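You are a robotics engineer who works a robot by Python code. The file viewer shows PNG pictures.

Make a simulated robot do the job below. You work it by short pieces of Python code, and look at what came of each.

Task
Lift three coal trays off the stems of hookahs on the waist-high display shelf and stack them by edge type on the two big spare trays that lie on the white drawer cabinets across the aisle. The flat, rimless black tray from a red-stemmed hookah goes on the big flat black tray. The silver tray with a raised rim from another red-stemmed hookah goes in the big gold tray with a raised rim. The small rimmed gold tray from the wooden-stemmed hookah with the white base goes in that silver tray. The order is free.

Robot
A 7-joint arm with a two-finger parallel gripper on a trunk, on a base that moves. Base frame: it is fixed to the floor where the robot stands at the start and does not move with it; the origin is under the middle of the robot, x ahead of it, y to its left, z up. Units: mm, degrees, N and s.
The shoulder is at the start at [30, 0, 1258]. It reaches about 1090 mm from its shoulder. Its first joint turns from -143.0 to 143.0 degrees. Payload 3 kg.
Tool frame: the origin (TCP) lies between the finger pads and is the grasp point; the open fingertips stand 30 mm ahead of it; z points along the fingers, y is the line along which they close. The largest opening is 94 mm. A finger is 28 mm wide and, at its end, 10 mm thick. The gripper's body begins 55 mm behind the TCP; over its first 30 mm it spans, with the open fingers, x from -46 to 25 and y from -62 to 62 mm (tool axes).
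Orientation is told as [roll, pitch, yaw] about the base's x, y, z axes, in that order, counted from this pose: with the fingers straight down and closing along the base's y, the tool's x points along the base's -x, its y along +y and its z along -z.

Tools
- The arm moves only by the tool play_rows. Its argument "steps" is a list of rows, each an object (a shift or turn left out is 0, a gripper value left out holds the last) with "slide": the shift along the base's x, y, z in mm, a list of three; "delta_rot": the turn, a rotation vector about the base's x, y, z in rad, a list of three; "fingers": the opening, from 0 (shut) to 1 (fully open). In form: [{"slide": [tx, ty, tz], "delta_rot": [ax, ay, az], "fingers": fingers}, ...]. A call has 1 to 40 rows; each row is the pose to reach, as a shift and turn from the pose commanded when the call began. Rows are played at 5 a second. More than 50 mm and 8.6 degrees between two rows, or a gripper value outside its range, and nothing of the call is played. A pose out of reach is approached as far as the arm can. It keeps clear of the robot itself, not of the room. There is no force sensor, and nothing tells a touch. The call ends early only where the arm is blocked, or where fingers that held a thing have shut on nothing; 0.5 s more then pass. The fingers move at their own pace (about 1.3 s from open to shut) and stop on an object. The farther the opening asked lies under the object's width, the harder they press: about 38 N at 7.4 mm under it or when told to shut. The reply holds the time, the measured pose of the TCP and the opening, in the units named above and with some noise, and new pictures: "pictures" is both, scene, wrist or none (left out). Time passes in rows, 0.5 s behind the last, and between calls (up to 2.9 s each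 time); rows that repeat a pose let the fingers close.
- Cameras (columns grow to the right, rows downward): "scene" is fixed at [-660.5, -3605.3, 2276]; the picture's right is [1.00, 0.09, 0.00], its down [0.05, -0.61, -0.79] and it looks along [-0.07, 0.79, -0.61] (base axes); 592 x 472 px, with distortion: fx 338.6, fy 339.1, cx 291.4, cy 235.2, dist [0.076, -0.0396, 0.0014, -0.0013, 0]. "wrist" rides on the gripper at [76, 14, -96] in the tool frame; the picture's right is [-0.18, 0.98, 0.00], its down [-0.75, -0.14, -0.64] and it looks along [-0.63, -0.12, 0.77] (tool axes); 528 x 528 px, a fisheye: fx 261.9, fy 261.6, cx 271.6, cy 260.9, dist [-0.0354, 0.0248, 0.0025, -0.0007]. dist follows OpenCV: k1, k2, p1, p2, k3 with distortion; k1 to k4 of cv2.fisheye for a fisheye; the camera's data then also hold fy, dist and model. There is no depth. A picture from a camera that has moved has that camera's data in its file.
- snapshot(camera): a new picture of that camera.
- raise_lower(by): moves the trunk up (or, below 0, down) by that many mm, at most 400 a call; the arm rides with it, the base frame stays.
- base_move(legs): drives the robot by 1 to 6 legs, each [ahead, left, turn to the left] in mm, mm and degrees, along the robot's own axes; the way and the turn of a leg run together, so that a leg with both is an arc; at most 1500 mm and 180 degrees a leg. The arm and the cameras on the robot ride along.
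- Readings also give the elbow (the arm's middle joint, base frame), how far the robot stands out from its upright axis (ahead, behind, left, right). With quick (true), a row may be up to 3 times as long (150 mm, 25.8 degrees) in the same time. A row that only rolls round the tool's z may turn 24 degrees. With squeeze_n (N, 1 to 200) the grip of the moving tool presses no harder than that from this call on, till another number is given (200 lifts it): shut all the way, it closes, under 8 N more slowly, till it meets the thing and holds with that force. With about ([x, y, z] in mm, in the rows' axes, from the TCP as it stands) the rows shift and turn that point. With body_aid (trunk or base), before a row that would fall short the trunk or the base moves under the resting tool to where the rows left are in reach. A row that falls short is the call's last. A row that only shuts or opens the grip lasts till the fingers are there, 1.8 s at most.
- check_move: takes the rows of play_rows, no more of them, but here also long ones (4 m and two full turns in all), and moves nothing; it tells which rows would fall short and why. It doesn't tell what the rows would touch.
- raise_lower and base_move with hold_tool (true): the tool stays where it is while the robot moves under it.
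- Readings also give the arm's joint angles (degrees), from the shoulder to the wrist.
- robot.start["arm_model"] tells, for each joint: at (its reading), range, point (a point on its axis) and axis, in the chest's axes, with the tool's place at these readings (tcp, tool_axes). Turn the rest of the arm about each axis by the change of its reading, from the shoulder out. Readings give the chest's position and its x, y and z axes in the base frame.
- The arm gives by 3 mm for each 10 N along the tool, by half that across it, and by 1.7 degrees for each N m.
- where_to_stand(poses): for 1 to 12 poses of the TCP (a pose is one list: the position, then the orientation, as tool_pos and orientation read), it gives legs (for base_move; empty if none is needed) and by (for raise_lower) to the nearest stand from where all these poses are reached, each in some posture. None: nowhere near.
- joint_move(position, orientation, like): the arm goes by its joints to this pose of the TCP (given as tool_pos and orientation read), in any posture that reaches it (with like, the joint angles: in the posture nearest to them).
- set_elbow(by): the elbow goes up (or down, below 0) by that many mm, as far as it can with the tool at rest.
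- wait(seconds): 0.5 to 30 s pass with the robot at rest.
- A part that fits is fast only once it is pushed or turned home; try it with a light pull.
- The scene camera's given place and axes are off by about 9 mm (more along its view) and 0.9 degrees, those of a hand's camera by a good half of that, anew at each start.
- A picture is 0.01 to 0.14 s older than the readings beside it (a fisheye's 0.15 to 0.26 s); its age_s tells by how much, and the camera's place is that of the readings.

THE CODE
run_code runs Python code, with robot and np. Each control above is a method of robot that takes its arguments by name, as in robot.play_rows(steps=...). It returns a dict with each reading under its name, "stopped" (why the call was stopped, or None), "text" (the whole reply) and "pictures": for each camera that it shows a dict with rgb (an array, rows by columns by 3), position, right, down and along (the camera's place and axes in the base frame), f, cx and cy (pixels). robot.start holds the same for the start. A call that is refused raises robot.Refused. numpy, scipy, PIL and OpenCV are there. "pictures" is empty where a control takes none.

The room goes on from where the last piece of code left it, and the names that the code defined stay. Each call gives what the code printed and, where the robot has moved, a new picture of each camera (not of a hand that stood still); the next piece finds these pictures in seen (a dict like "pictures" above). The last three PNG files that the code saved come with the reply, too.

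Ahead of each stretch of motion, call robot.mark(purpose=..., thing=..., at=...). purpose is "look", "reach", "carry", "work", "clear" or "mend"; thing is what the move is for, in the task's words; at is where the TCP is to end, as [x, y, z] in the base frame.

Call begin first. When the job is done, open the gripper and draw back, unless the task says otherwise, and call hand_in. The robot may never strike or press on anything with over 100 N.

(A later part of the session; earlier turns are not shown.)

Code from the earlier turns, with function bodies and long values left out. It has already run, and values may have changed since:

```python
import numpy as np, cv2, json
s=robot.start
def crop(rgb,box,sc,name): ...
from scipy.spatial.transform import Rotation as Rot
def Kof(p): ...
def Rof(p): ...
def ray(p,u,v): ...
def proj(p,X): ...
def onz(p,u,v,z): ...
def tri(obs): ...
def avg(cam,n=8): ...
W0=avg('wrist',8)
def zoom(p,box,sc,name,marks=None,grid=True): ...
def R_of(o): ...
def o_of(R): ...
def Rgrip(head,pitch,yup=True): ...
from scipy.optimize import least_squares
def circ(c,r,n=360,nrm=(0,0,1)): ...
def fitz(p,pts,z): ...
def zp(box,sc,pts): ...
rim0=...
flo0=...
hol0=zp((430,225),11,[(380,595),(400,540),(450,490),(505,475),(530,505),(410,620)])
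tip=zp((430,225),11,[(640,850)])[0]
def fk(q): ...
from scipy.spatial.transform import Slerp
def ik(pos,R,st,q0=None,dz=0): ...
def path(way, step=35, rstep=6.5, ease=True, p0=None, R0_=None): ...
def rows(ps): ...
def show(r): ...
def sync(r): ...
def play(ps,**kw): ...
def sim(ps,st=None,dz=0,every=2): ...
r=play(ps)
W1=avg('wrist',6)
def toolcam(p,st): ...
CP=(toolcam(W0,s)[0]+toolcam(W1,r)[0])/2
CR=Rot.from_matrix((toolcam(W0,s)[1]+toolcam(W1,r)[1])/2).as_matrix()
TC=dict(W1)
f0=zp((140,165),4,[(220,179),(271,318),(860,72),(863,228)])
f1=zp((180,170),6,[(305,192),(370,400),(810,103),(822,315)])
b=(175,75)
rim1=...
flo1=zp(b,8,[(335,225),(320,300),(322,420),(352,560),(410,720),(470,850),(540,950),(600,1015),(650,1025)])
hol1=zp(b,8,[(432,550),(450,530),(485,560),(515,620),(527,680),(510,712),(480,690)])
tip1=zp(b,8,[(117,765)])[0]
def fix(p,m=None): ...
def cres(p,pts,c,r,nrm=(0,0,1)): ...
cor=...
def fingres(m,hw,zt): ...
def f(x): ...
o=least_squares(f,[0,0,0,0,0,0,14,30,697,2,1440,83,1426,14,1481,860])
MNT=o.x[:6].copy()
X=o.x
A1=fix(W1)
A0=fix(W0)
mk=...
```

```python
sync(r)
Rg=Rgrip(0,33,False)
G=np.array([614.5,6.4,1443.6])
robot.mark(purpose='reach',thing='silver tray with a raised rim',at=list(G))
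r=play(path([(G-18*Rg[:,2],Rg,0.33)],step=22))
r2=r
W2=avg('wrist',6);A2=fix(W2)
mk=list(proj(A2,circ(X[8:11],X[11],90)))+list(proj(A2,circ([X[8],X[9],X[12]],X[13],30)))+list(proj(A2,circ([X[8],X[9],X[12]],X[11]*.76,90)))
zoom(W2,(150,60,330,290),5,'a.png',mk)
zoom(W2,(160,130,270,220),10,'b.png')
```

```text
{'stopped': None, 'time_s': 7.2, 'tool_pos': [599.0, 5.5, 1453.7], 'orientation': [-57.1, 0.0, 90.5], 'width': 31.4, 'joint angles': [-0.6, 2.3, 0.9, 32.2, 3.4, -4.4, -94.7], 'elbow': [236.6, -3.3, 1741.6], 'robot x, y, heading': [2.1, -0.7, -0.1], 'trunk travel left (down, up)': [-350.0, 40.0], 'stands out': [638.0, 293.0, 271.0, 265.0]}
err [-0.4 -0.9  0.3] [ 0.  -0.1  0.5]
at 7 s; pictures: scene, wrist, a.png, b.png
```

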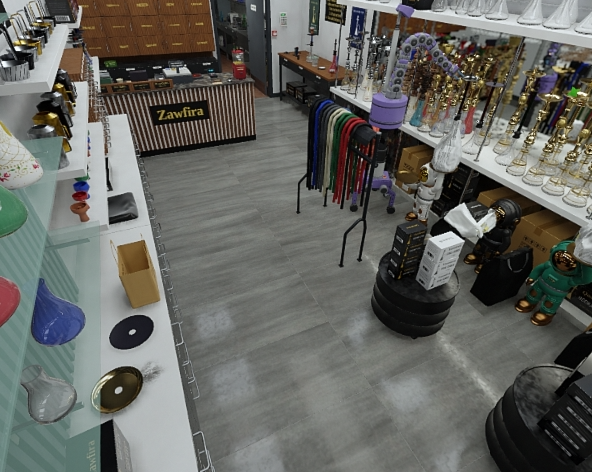

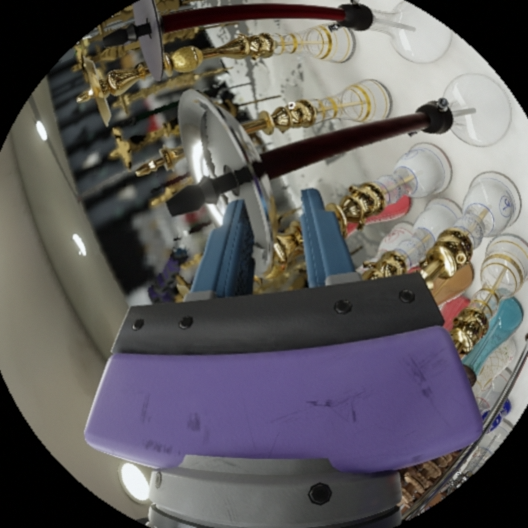

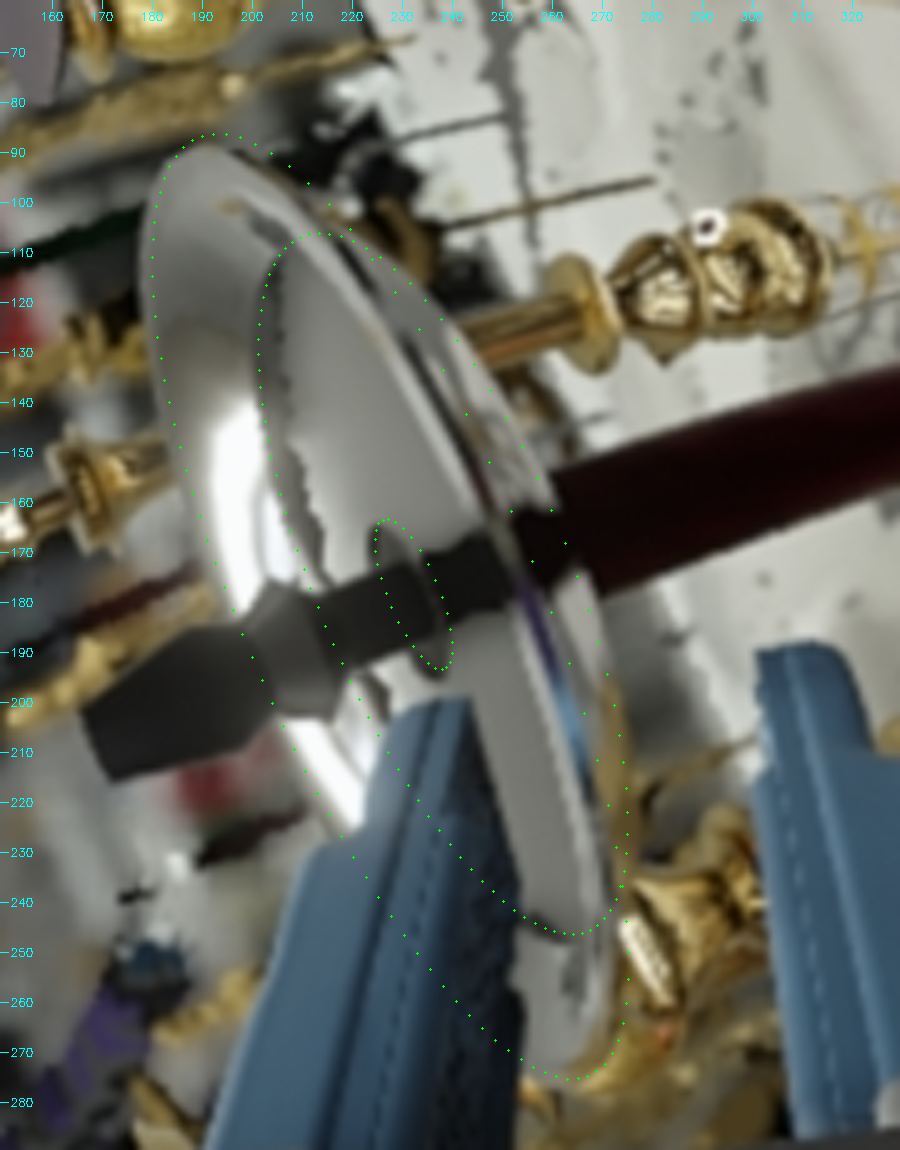

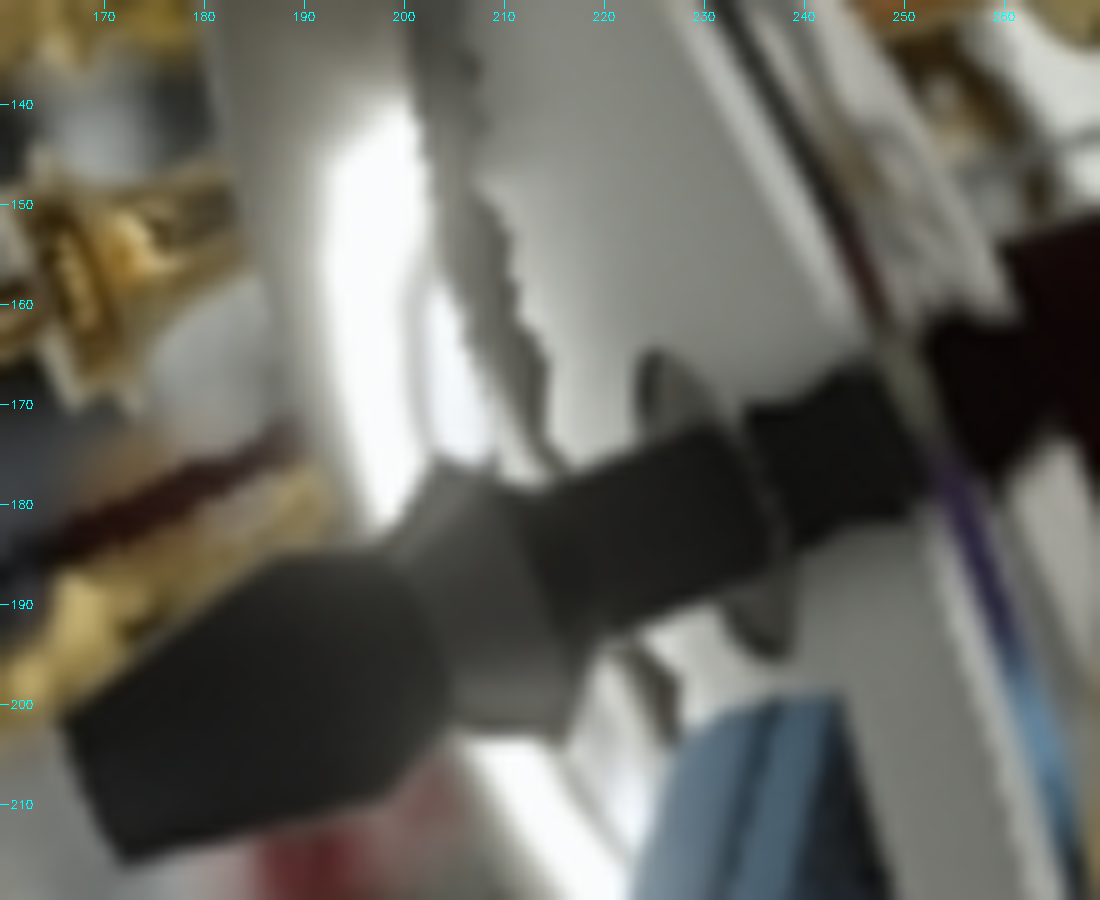

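```python
rim2=zp((150,60),5,[(139,260),(148,200),(175,158),(208,145),(250,165),(310,220),(375,305),(445,410),(500,510),(545,620),(585,770),(612,900),(612,1000),(598,1055),(565,1080),(530,1068),(160,410),(178,490),(148,340)])
hol2=zp((160,130),10,[(636,400),(652,350),(690,380),(745,455),(780,540),(793,630),(778,662),(740,635)])
tip2=zp((160,130),10,[(95,790)])[0]
f2=zp((160,130),10,[(842,695)])+zp((150,60),5,[(520,905),(755,648)])
def f(x):
    m=x[:6];cx,cy,zr,R,zf,rh,zt,zd,sx,sy=x[8:18]
    e=x[18:].reshape(3,6)
    A0=fix(W0,m+e[0]);A1=fix(W1,m+e[1]);A2=fix(W2,m+e[2])
    out=[m[:3]/4,m[3:]/.4,fingres(m,x[6],x[7]),e[:,:3].ravel()/.6,e[:,3:].ravel()/.1,[sx/2,sy/2]]
    out+=[(proj(fix(TC,m),[[x[6],-15.6,x[7]],[x[6],15.6,x[7]]])-np.array([f2[0],f2[2]])).ravel()]
    for Ai,ri,hi,ti in ((A0,rim0,hol0,tip),(A1,rim1,hol1,tip1),(A2,rim2,hol2,tip2)):
        out+=[cres(Ai,ri,[cx,cy,zr],R),cres(Ai,hi,[cx,cy,zf],rh),proj(Ai,[cx+sx,cy+sy,zt])[0]-ti]
    out+=[proj(A0,[cx+sx,cy+sy,zd])[0]-(367.6,153),proj(A1,[cx+sx,cy+sy,zd])[0]-(447.1,102.1)]
    for c in cor:
        ob=[(A0,)+c[0][1:],(A1,)+c[1][1:]];Xp=tri(ob)[0]
        for p,u,v in ob: out.append(proj(p,Xp)[0]-(u,v))
    return np.concatenate(out)
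o=least_squares(f,np.r_[X[:16],np.zeros(20)]);print(o.x[:18]);print(o.fun)
print(np.sqrt(np.diag(np.linalg.inv(o.jac.T@o.jac)))[:18])
MNT=o.x[:6].copy();X=o.x
A2=fix(W2,MNT+X[30:36])
mk=list(proj(A2,circ(X[8:11],X[11],90)))+list(proj(A2,circ([X[8],X[9],X[12]],X[13],30)))+list(proj(A2,circ([X[8],X[9],X[12]],X[11]*.76,90)))+list(proj(A2,circ([X[8]+X[16],X[9]+X[17],X[12]+20],12.5,30)))
zoom(W2,(150,60,330,290),5,'a.png',mk)
```

```text
[  -0.6    6.1   -5.1    0.3    0.6    0.1   13.    29.2  708.6    7.3
 1442.2   86.6 1428.    14.5 1485.8  820.9    0.4    0.2]
[-0.2  1.5 -1.3  0.7  1.4  0.3 -0.8 -0.2  0.1 -0.2 -0.6  0.1 -0.4 -0.
  0.4 -0.2  0.8  0.4 -1.1  0.5  1.3  0.6 -1.  -0.5  0.5  0.5 -0.5 -0.4
  0.2  0.3  1.  -0.8 -0.6  0.  -0.3  0.1  0.4  0.9  0.8 -0.4 -0.7 -1.
  0.2  0.1  0.6 -0.3 -1.4  0.4  0.8  1.7  1.2  0.8  0.3 -0.3  0.2  0.
  0.1  0.1  0.9  1.1  0.5 -0.4 -1.3 -0.1 -0.3 -0.1 -0.3 -0.3  0.1  0.4
 -0.9 -0.   1.   0.3 -0.  -0.2  0.3 -0.1  0.   0.5  0.2 -0.9 -0.6  0.
  0.4  0.5  0.9 -0.2 -0.5 -0.9 -0.7 -0.4 -0.1 -0.2 -0.4 -0.3  0.   0.2
 -0.4 -0.7  0.6  0.9  0.5 -0.3  0.  -0.9 -1.3 -1.2  0.2  1.5  1.6  0.1
  0.2 -0.8 -1.  -0.5 -0.8  0.3  0.8  0.1 -0.4  0.  -0.6 -0.1  0.2  0.5
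  1.  -0.4  0.3 -0.5 -0.9 -0.8 -1.1 -0.2 -0.1 -0.2 -0.3  0.1 -0.1 -0.2
 -0.4  0.1  0.   0.   0.   0.  -0.  -0.1 -0.2 -0. ]
[0.4 1.  1.1 0.2 0.1 0.2 0.5 1.1 2.4 1.4 1.1 0.9 1.2 0.4 1.1 8.3 1.6 0.9]
at 7 s; pictures: a.png
```

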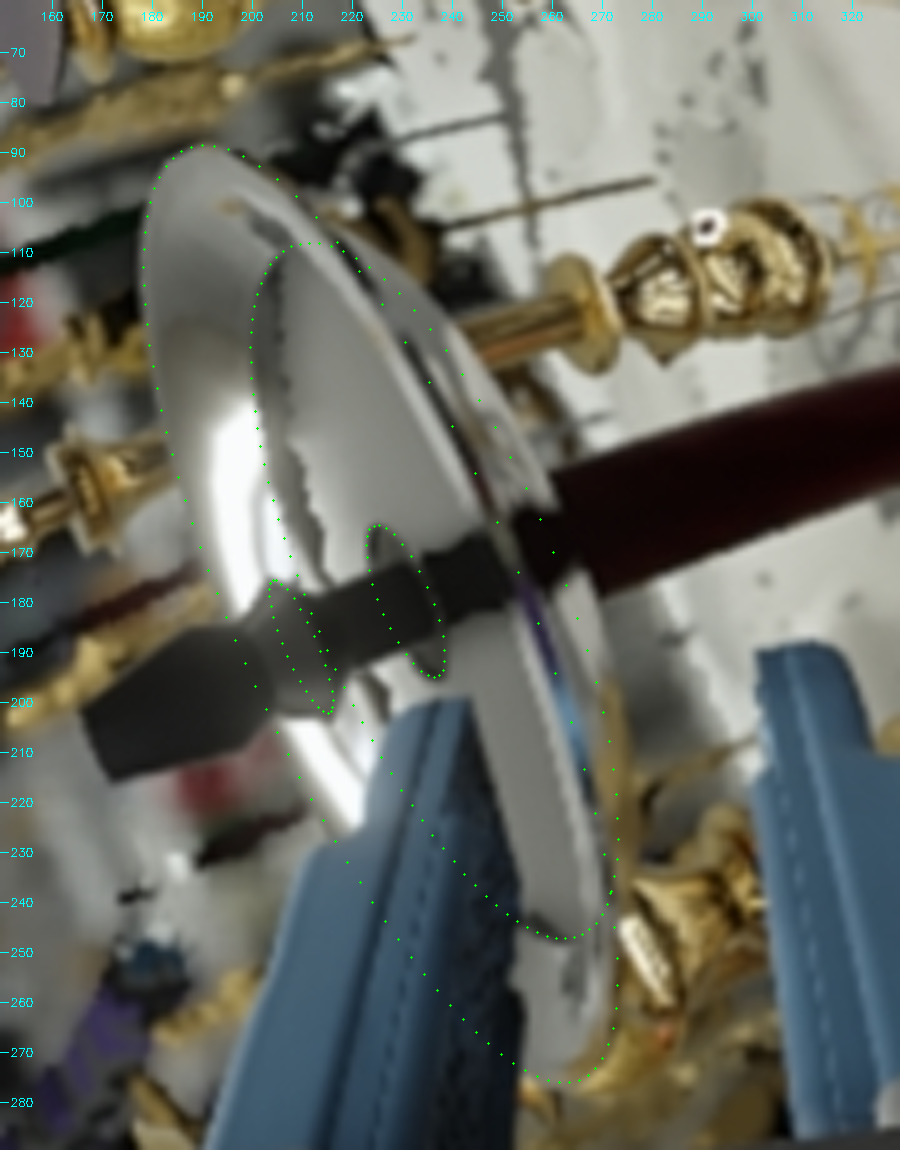

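```python
sil2=zp((150,60),5,[(250,160),(300,190),(345,220),(385,252),(420,290),(460,340),(500,400),(535,460),(560,510),(590,575),(608,650),(625,730),(632,800),(632,850),(625,920)])
sil1=zp((175,75),8,[(520,255),(570,335),(620,420),(680,510),(718,600),(740,720),(752,850),(748,920)])
def env(p,sil,c,zs):
    return np.array([[np.linalg.norm(onz(p,u,v,z)[:2]-c) for z in zs] for u,v in sil])
zs=np.arange(1424,1444,2.)
print(zs);print(env(A2,sil2,X[8:10],zs));print(env(fix(W1,MNT+X[24:30]),sil1,X[8:10],zs))
print(X[30:36])
```

```text
[1424. 1426. 1428. 1430. 1432. 1434. 1436. 1438. 1440. 1442.]
[[ 86.9  85.   83.5  82.4  81.9  81.8  82.3  83.2  84.5  86.4]
 [ 74.7  74.6  74.8  75.5  76.7  78.2  80.1  82.4  85.   87.9]
 [ 68.7  70.   71.6  73.5  75.8  78.4  81.2  84.3  87.6  91.1]
 [ 66.1  68.3  70.8  73.6  76.6  79.8  83.2  86.7  90.3  94.1]
 [ 64.3  67.2  70.3  73.7  77.1  80.7  84.4  88.2  92.1  96.1]
 [ 63.4  66.9  70.6  74.3  78.2  82.1  86.   90.1  94.1  98.2]
 [ 63.1  67.   71.   75.1  79.2  83.3  87.4  91.6  95.8 100. ]
 [ 63.5  67.7  71.8  76.   80.2  84.4  88.6  92.9  97.1 101.3]
 [ 63.9  68.2  72.4  76.6  80.8  85.1  89.3  93.5  97.7 102. ]
 [ 65.2  69.3  73.5  77.7  81.9  86.1  90.3  94.4  98.6 102.8]
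 [ 63.6  67.7  71.8  75.9  80.   84.2  88.3  92.5  96.7 100.9]
 [ 63.6  67.2  71.   74.9  78.8  82.8  86.8  90.8  95.   99.1]
 [ 63.7  66.8  70.   73.5  77.   80.7  84.5  88.4  92.3  96.4]
 [ 64.3  66.8  69.5  72.4  75.5  78.9  82.4  86.   89.8  93.7]
 [ 67.9  68.9  70.3  72.1  74.2  76.7  79.4  82.4  85.7  89.1]]
[[64.  66.6 69.3 72.2 75.2 78.3 81.5 84.7 88.1 91.5]
 [60.5 63.7 67.  70.4 73.9 77.4 80.9 84.5 88.2 91.9]
 [59.5 63.1 66.8 70.6 74.3 78.1 81.8 85.6 89.4 93.2]
 [63.5 67.3 71.  74.8 78.6 82.4 86.2 90.  93.8 97.6]
 [65.  68.8 72.5 76.3 80.1 83.8 87.6 91.3 95.1 98.9]
 [63.7 67.2 70.8 74.3 77.9 81.6 85.2 88.9 92.6 96.3]
 [64.6 67.4 70.3 73.3 76.4 79.7 83.  86.3 89.7 93.2]
 [65.6 67.8 70.1 72.7 75.3 78.1 81.1 84.1 87.3 90.5]]
[ 0.6 -0.5 -0.3 -0.  -0.1 -0.1]
at 7 s; pictures: none, as the robot has not moved
```

```python
sync(r2)
Rg=Rgrip(0,34,False);G=np.array([617.5,7.3,1443.6])
ps=path([(G,Rg,0.25)],step=12)+[(G,Rg,0.0)]
r=play(ps);r3=r
W3=avg('wrist',6);A3=fix(W3)
def traymk(Ap,c,R,h,rh=14.5,n=(0,0,1)):
    n=np.array(n,float);n/=np.linalg.norm(n);c=np.array(c,float)
    return list(proj(Ap,circ(c+h*n,R,90,n)))+list(proj(Ap,circ(c,rh,30,n)))+(list(proj(Ap,circ(c,R*.76,60,n))) if h>3 else [])
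STEM=np.array([X[8]+X[16],X[9]+X[17],X[12]])
mk=traymk(A3,[X[8],X[9],X[12]],86.6,14.2)+list(proj(A3,circ(STEM+[0,0,20],12.5,30)))+list(proj(A3,STEM+[0,0,57.8]))
zoom(W3,(130,60,330,310),5,'a.png',mk)
zoom(W3,(150,130,270,230),10,'b.png')
```

```text
{'stopped': None, 'time_s': 8.8, 'tool_pos': [616.3, 7.2, 1446.7], 'orientation': [-56.8, -0.1, 90.0], 'width': 17.4, 'joint angles': [-1.0, 3.5, 0.1, 31.3, 4.2, -4.2, -93.6], 'elbow': [255.2, 2.7, 1735.4], 'robot x, y, heading': [2.2, -0.7, -0.1], 'trunk travel left (down, up)': [-350.0, 40.0], 'stands out': [652.0, 293.0, 271.0, 265.0]}
err [-1.2 -0.1  3.1] [ 0.1 -0.8 -0. ]
at 9 s; pictures: scene, wrist, a.png, b.png
```

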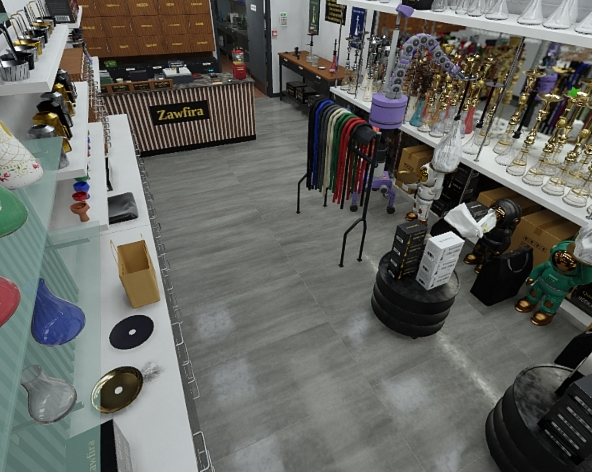

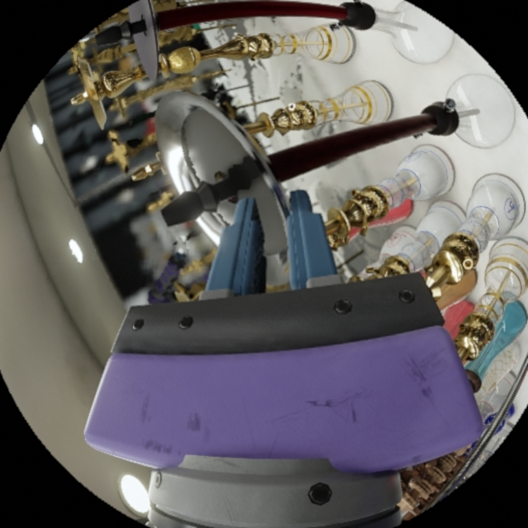

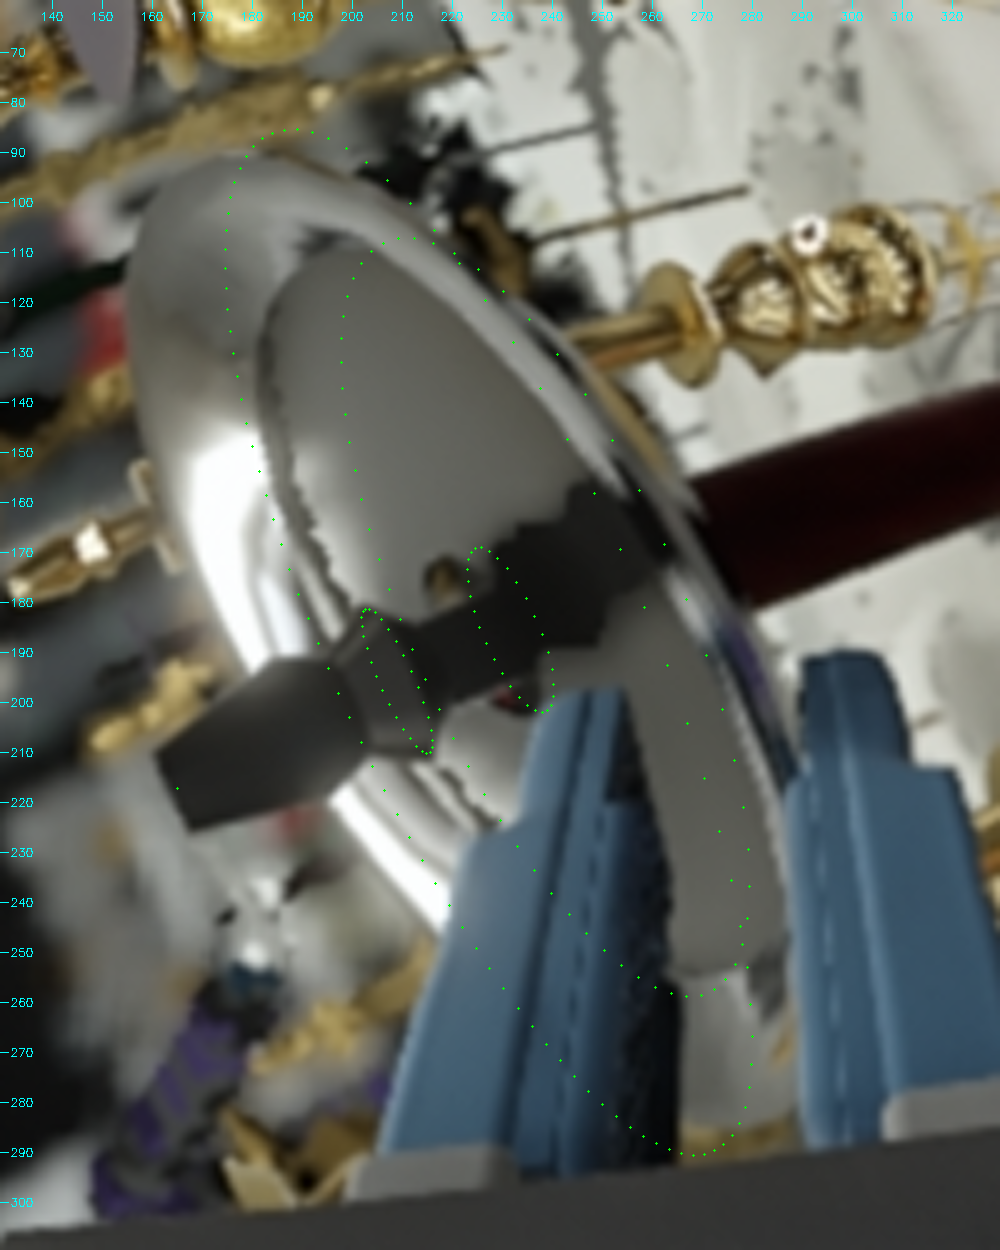

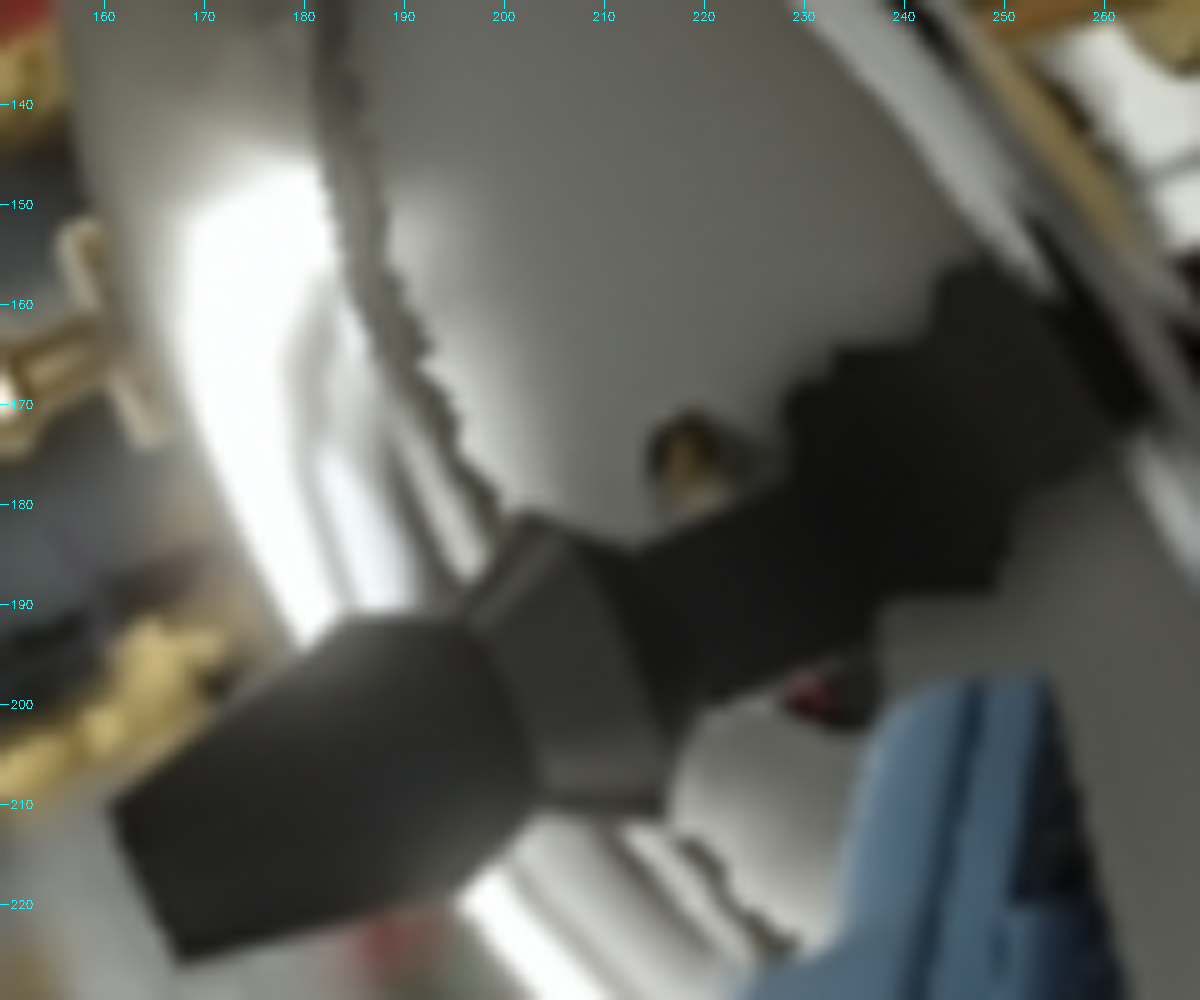

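```python
rim3=zp((130,60),5,[(125,300),(140,225),(180,178),(250,153),(330,175),(400,212),(500,295),(570,375),(640,470),(700,575),(750,690),(785,790),(795,1090),(785,1118),(760,1130),(700,1132),(445,935),(385,865),(330,795),(250,670),(200,580),(160,480),(135,390)])
hol3=zp((150,130),10,[(645,460),(660,425),(695,412),(740,425),(780,455),(670,520),(790,705),(830,728),(865,725)])
def fitpose(Ap,rim,hol,c0,R,h,rh=14.5,n0=(0,0)):
    def f(x):
        n=np.array([x[3],x[4],1.]);n/=np.linalg.norm(n)
        return np.r_[cres(Ap,rim,x[:3]+h*n,R,n),cres(Ap,hol,x[:3],rh,n) if len(hol) else []]
    o=least_squares(f,np.r_[c0,n0],x_scale=[1,1,1,.01,.01]);n=np.array([o.x[3],o.x[4],1.]);n/=np.linalg.norm(n)
    print('c',o.x[:3],'tilt',np.degrees(np.arctan(o.x[3:])),'res',o.fun)
    return o.x[:3],n
c3,n3=fitpose(A3,rim3,hol3,STEM,86.6,14.2)
Rt=R_of(r3['orientation']);pt=np.array(r3['tool_pos'])
def intray(P,c,n):
    d=P-c;z=d@n;return np.linalg.norm(d-z*n).round(1),z.round(1)
for nm,y in (('upper',-8.7),('lower',8.7)):
    print(nm,[intray(pt+Rt@[0,y,z],c3,n3) for z in (30,20,10,0,-10)])
tip3=zp((150,130),10,[(148,885)])[0]
print(onz(A3,*tip3,1485.8),proj(A3,STEM+[0,0,57.8]),tip3)
zoom(W3,(130,60,330,310),5,'a.png',traymk(A3,c3,86.6,14.2,n=n3))
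print(r3['text'])
```

```text
c [ 708.2    6.2 1432.8] tilt [-9.1  4.7] res [ 1.2  0.3 -1.5 -0.8 -0.6  0.2  0.9  0.8  1.   0.4 -0.8 -1.4 -1.9  0.9
  1.   1.5 -1.2 -1.1 -0.7 -0.3  0.6  0.8  1.   0.8  0.3  0.2  0.8  1.1
 -0.6 -0.   0.2  0.3]
upper [(np.float64(60.5), np.float64(14.5)), (np.float64(67.9), np.float64(21.2)), (np.float64(75.4), np.float64(27.9)), (np.float64(82.8), np.float64(34.6)), (np.float64(90.2), np.float64(41.3))]
lower [(np.float64(72.2), np.float64(1.6)), (np.float64(79.6), np.float64(8.3)), (np.float64(87.0), np.float64(15.0)), (np.float64(94.4), np.float64(21.7)), (np.float64(101.9), np.float64(28.4))]
[ 733.7   17.9 1485.8] [[164.9 217.2]] (164.35, 218.05)
time_s: 8.8
tool_pos: [616.3, 7.2, 1446.7]
orientation: [-56.8, -0.1, 90.0]
width: 17.4
joint angles: [-1.0, 3.5, 0.1, 31.3, 4.2, -4.2, -93.6]
elbow: [255.2, 2.7, 1735.4]
joints allow a turn about the tool's z of: [360.0, -190.0]
trunk travel left (down, up): [-350.0, 40.0]
robot x, y, heading: [2.2, -0.7, -0.1]
stands out: [652.0, 293.0, 271.0, 265.0]
chest position: [1.9, 2.0, 1342.6]
chest axes: [[1.0, 0.0, -0.001], [0.0, 1.0, -0.0007], [0.001, 0.0007, 1.0]]
at 9 s; pictures: a.png
```

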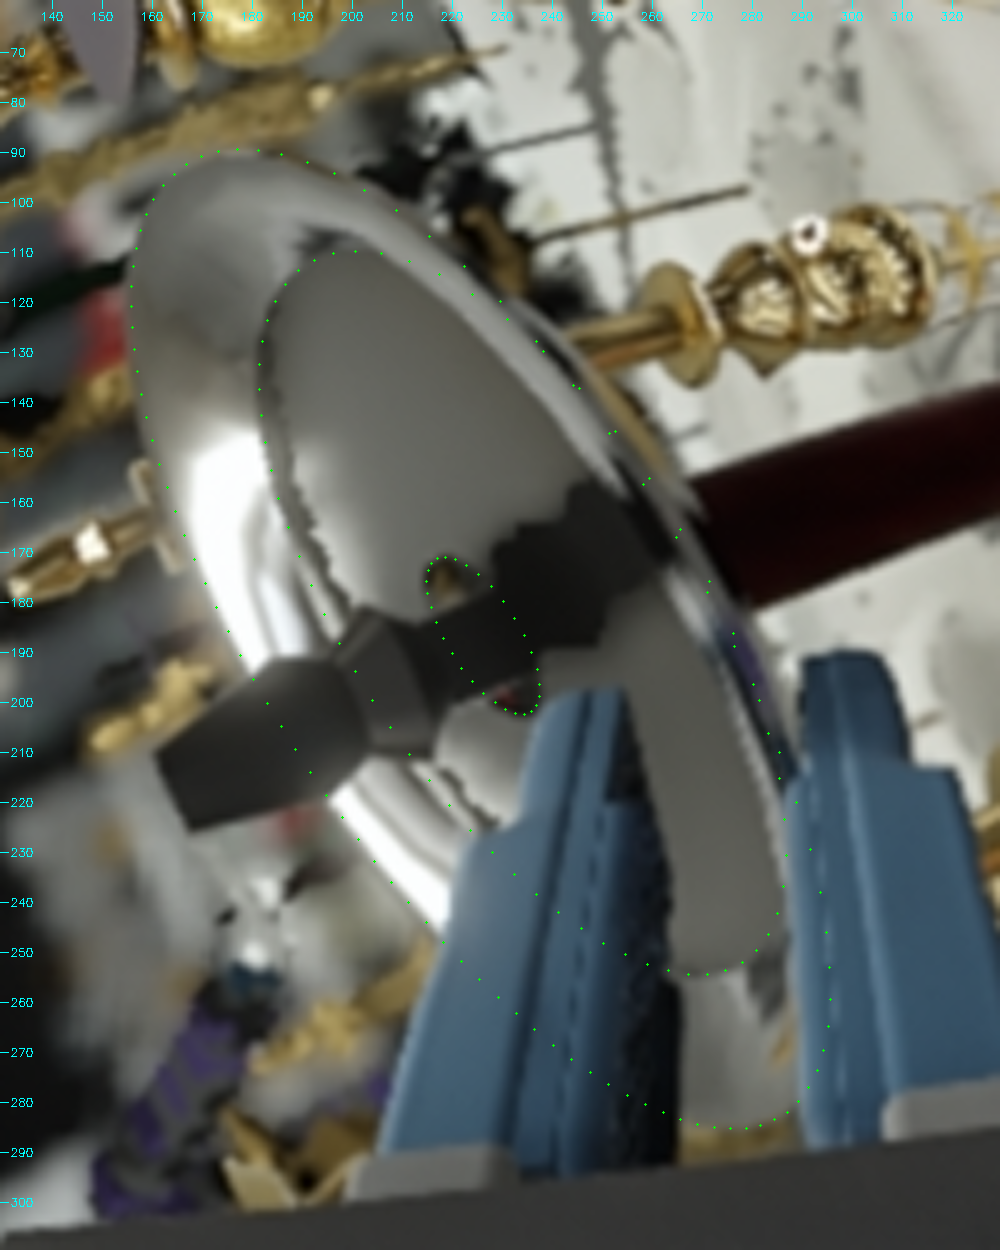

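```python
r=robot.wait(seconds=1.5);show(r);r3b=r
W3b=avg('wrist',6);A3b=fix(W3b)
zoom(W3b,(130,60,330,310),5,'a.png',traymk(A3,c3,86.6,14.2,n=n3))
```

```text
{'stopped': None, 'time_s': 10.3, 'tool_pos': [616.0, 7.2, 1446.5], 'orientation': [-57.0, 0.0, 90.1], 'width': 17.4, 'joint angles': [-1.0, 3.5, 0.2, 31.3, 4.1, -4.3, -93.7], 'elbow': [255.2, 2.7, 1735.4], 'robot x, y, heading': [2.1, -0.7, -0.1], 'trunk travel left (down, up)': [-350.0, 40.0], 'stands out': [652.0, 293.0, 271.0, 265.0]}
at 10 s; pictures: scene, wrist, a.png
```

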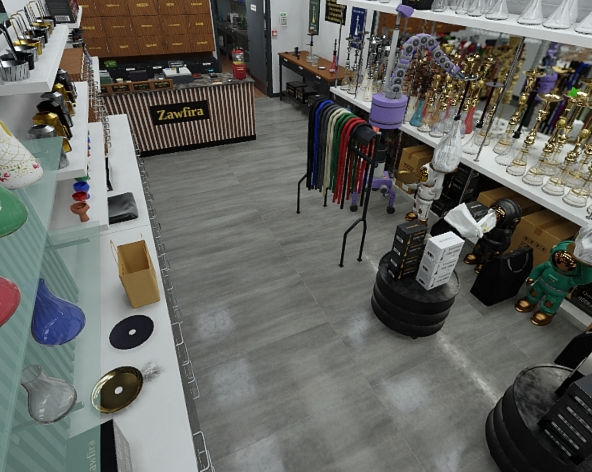

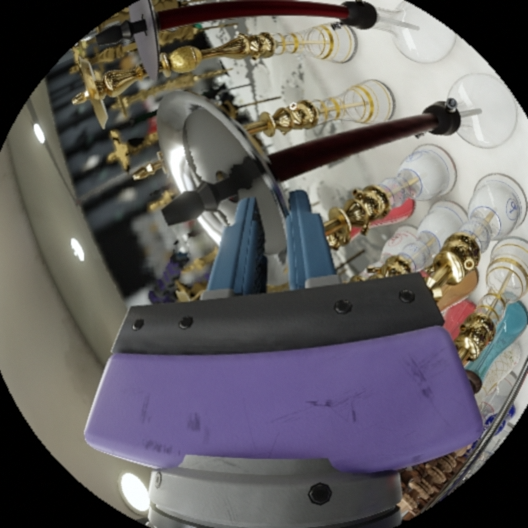

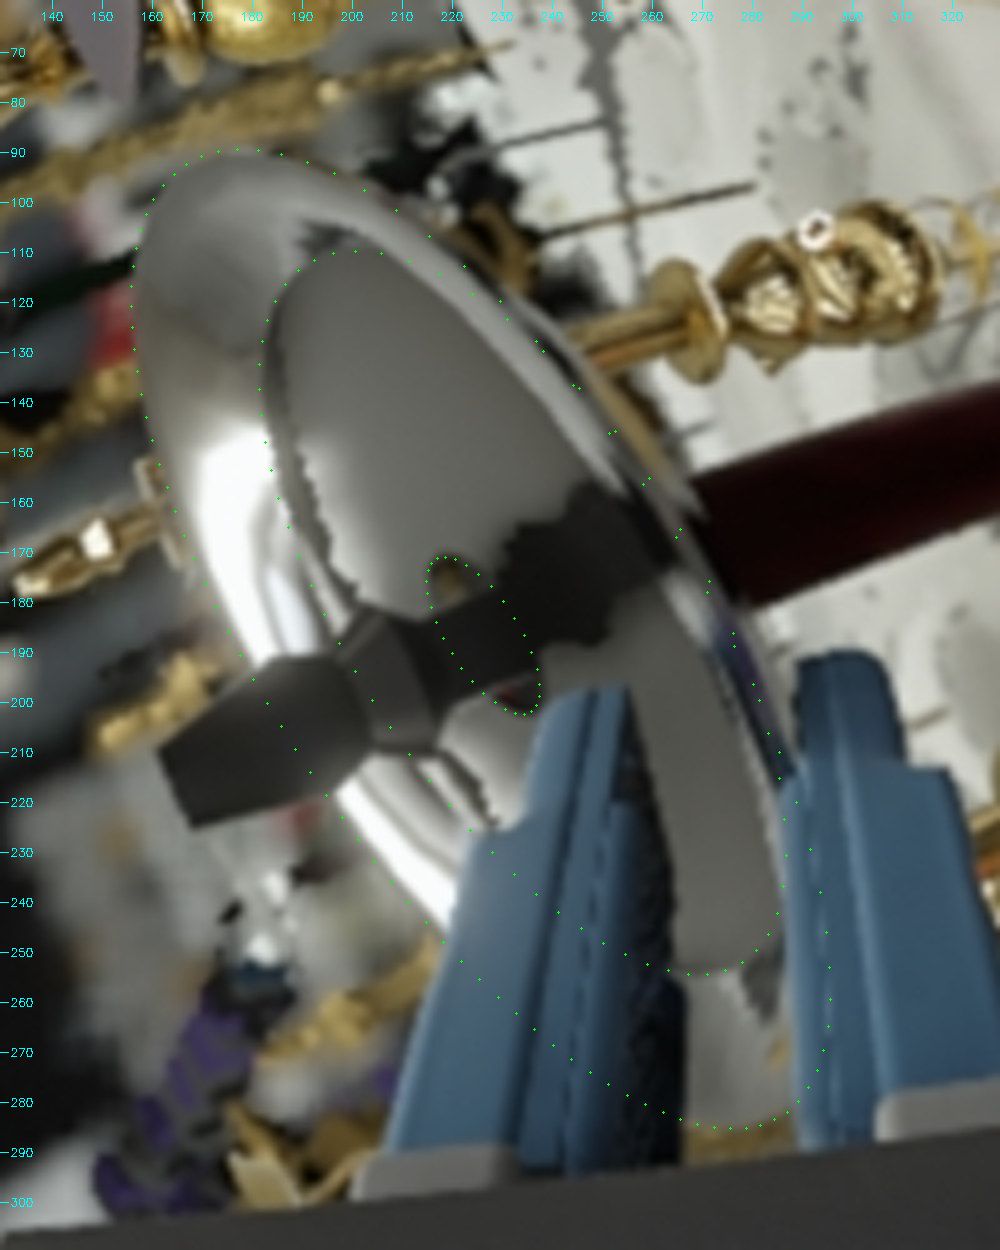

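```python
rim3=zp((130,60),5,[(133,300),(146,225),(185,177),(250,150),(330,172),(400,210),(500,292),(570,375),(640,475),(700,580),(750,700),(781,790),(785,1112),(760,1130),(700,1130),(452,932),(392,865),(336,792),(257,665),(207,580),(167,480),(142,390)])
hol3=zp((130,60),5,[(426,580),(432,562),(450,556),(472,562),(492,577),(438,606),(498,700),(518,711),(535,709)])
c3,n3=fitpose(A3b,rim3,hol3,STEM,86.6,14.2)
def tool_from_cam(p):
    Rt=Rof(p).T@CR
    Rt=Rot.from_matrix(Rt).as_matrix()
    return np.array(p['position'])-Rt@CP,Rt
pt,Rt=tool_from_cam(W3b)
ct=Rt.T@(c3-pt);nt=Rt.T@n3;print('in tool',ct,nt*100)
def level(R,nt,up=(0,0,1)):
    n=R@nt;ax=np.cross(n,up);return Rot.from_rotvec(ax/np.linalg.norm(ax)*np.arccos(n@np.array(up))).as_matrix()@R
RL=level(Rg,nt);pL=STEM+[0,0,7]-RL@ct
print(pL,o_of(RL),'commanded centre now',G+Rg@ct)
robot.mark(purpose='carry',thing='silver tray with a raised rim',at=list(pL+[0,0,72]))
c0=G+Rg@ct;sl=Slerp([0,1],Rot.from_matrix([Rg,RL]));ps=[]
for t in (.25,.5,.75,1):
    R=sl(t).as_matrix();ps.append((c0+(STEM+[0,0,7]-c0)*t-R@ct,R,None))
r=play(ps);r4=r
W4=avg('wrist',6);A4=fix(W4);pt,Rt=tool_from_cam(W4)
print('centre',pt+Rt@ct,Rt@nt*57.3)
zoom(W4,(130,60,330,310),5,'a.png',traymk(A4,pt+Rt@ct,86.6,14.2,n=Rt@nt)+list(proj(A4,circ(STEM+[0,0,20],12.5,30)))+list(proj(A4,STEM+[0,0,57.8])))
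zoom(W4,(150,130,270,230),10,'b.png')
```

```text
c [ 706.5    6.4 1433. ] tilt [-8.5  4.5] res [ 0.8  0.1 -1.7 -0.5 -0.5  0.3  1.3  1.   0.7  0.3 -1.1 -1.7 -0.3  0.9
  1.2 -1.6 -1.1 -0.7 -0.5  0.8  1.   1.1  1.   0.5 -0.2  0.4  0.7 -0.5
 -0.  -0.  -0.1]
in tool [  0.5 -38.9  84.9] [ -8.1 -74.5 -66.2]
[ 619.8    6.3 1462.3] [-48.4  -4.6  89.7] commanded centre now [ 709.6    6.8 1428.4]
{'stopped': None, 'time_s': 11.5, 'tool_pos': [618.2, 6.5, 1462.2], 'orientation': [-48.7, -4.5, 89.6], 'width': 16.8, 'joint angles': [-0.3, 3.7, 2.1, 28.5, 3.6, 2.1, -93.4], 'elbow': [257.5, -13.9, 1750.2], 'robot x, y, heading': [2.1, -0.7, -0.1], 'trunk travel left (down, up)': [-350.0, 40.0], 'stands out': [654.0, 293.0, 271.0, 265.0]}
err [-1.6  0.2 -0.1] [-0.1 -0.3 -0.1]
centre [ 708.3    6.2 1436.2] [-0.3  0.1 57.3]
at 11 s; pictures: scene, wrist, a.png, b.png
```

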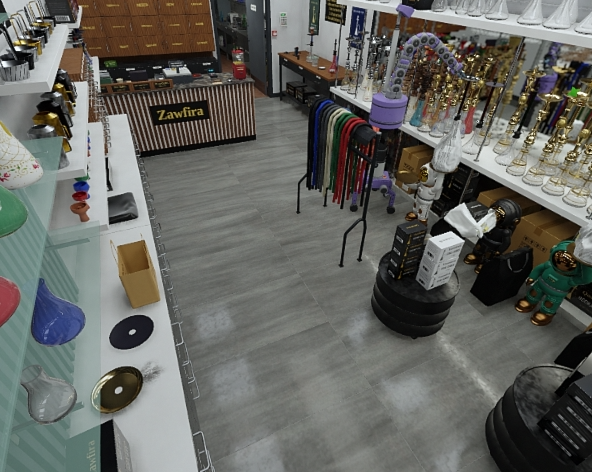

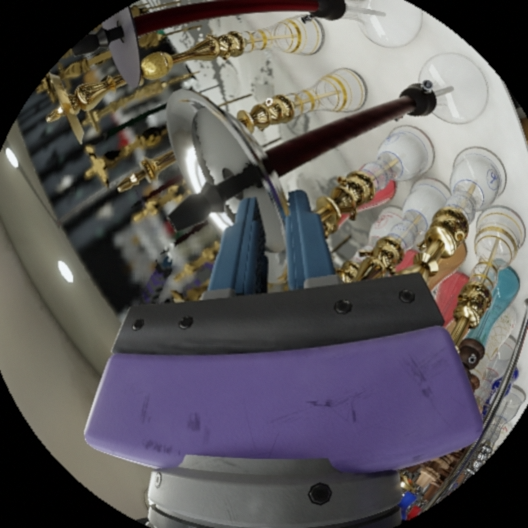

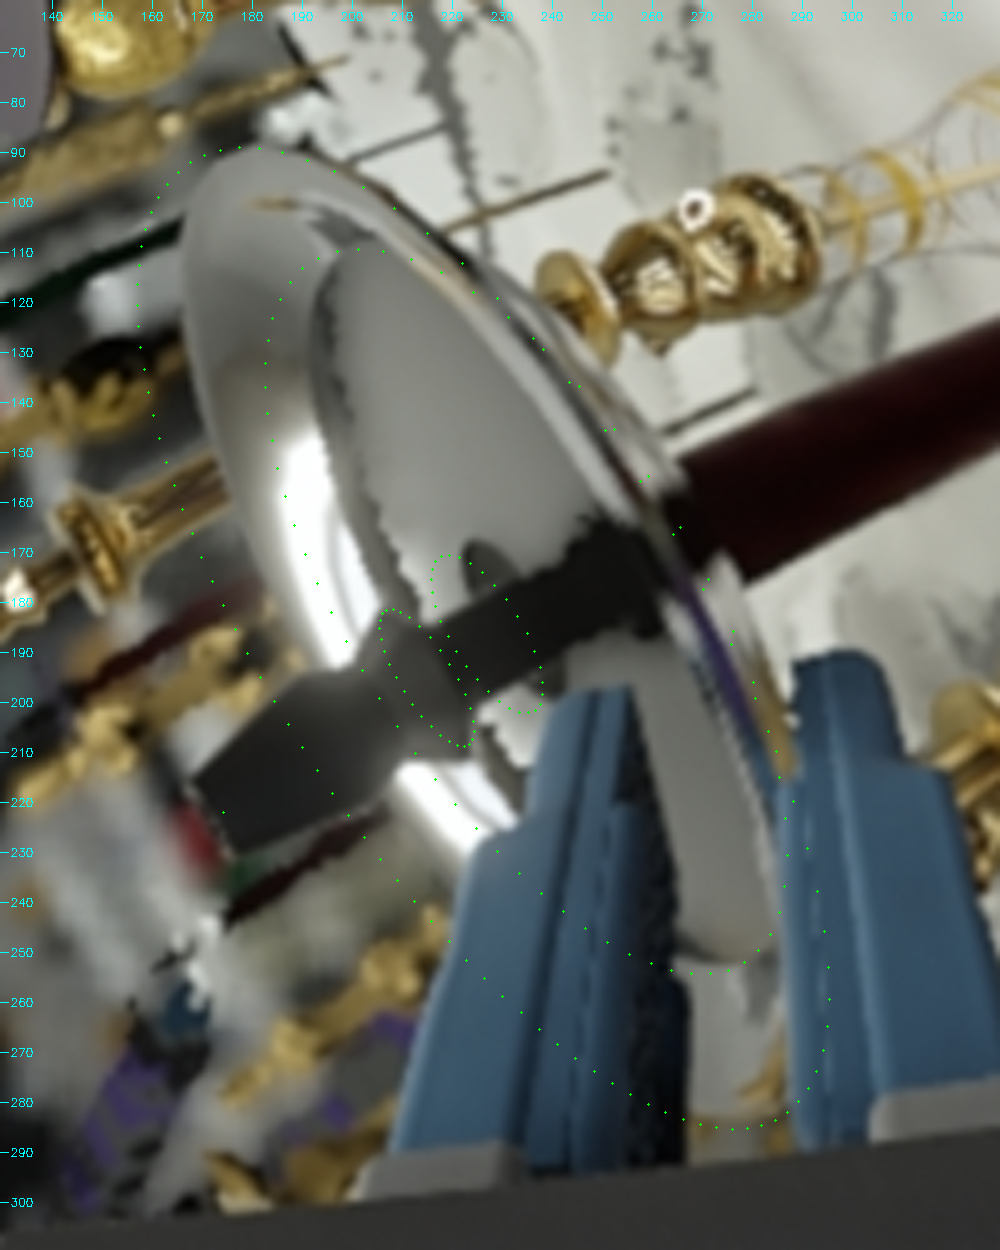

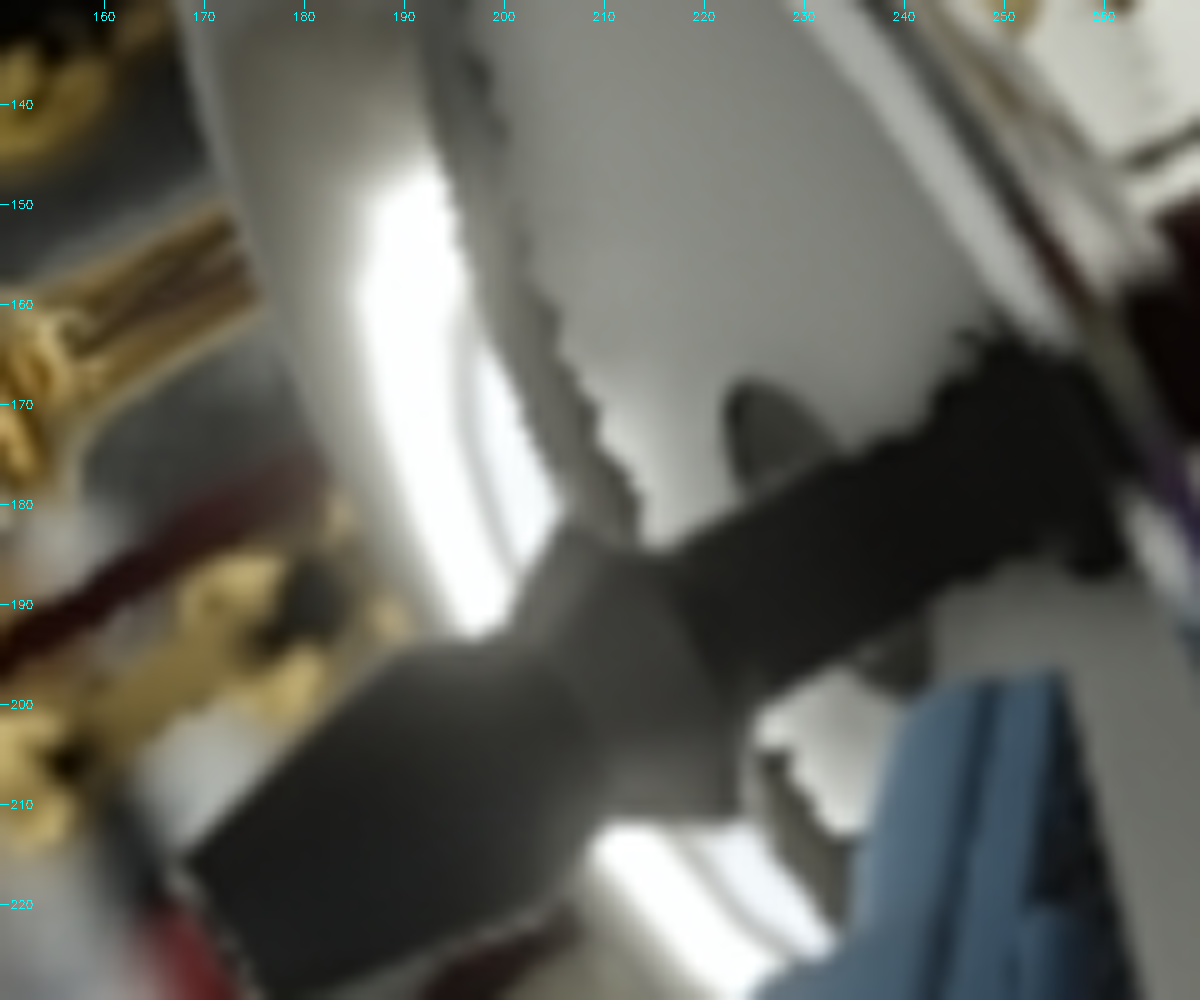

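```python
rim4=zp((130,60),5,[(181,270),(186,210),(215,163),(260,145),(320,163),(385,200),(450,255),(520,322),(590,410),(650,495),(700,590),(745,690),(778,785),(785,1100),(765,1112),(720,1115),(472,858),(430,810),(395,770),(322,668),(280,600),(232,495),(200,400)])
hol4=zp((150,130),10,[(722,420),(730,388),(752,378),(790,395),(835,440),(738,478),(865,680),(895,696),(925,680),(933,630)])
c4,n4=fitpose(A4,rim4,hol4,STEM,86.6,14.2)
pt,Rt=tool_from_cam(W4)
print('in tool',Rt.T@(c4-pt),Rt.T@n4*100)
for nm,y in (('upper',-8.4),('lower',8.4)):
  for x in (13,-13):
    print(nm,x,np.array([intray(pt+Rt@[x,y,z],c4,n4) for z in (30,20,10,0,-10)]).tolist())
zoom(W4,(130,60,330,310),5,'a.png',traymk(A4,c4,86.6,14.2,n=n4))
zoom(W4,(225,165,325,295),9,'b.png')
S4=avg('scene',8);zoom(S4,(440,55,505,100),16,'c.png')
```

```text
c [ 708.5    6.7 1429.5] tilt [3.7 1.5] res [-0.3 -0.2 -0.5  0.1 -0.5 -0.2 -0.2  0.8  1.   1.6  0.8  0.  -1.  -1.
  0.5  2.6 -3.8 -2.9 -1.7 -0.1  0.8  0.7  0.5  1.2  1.   0.1 -0.7 -1.1
  0.7  1.5  1.4 -0.7 -1.1]
in tool [  0.6 -34.   89.4] [-10.6 -78.8 -60.7]
upper 13 [[64.3, 14.5], [72.1, 20.6], [80.0, 26.7], [87.9, 32.7], [95.9, 38.8]]
upper -13 [[63.8, 17.3], [71.5, 23.4], [79.3, 29.4], [87.0, 35.5], [94.9, 41.6]]
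lower 13 [[74.0, 1.3], [82.0, 7.4], [89.9, 13.4], [97.8, 19.5], [105.8, 25.6]]
lower -13 [[74.2, 4.1], [81.9, 10.1], [89.6, 16.2], [97.4, 22.3], [105.2, 28.3]]
at 11 s; pictures: a.png, b.png, c.png
```

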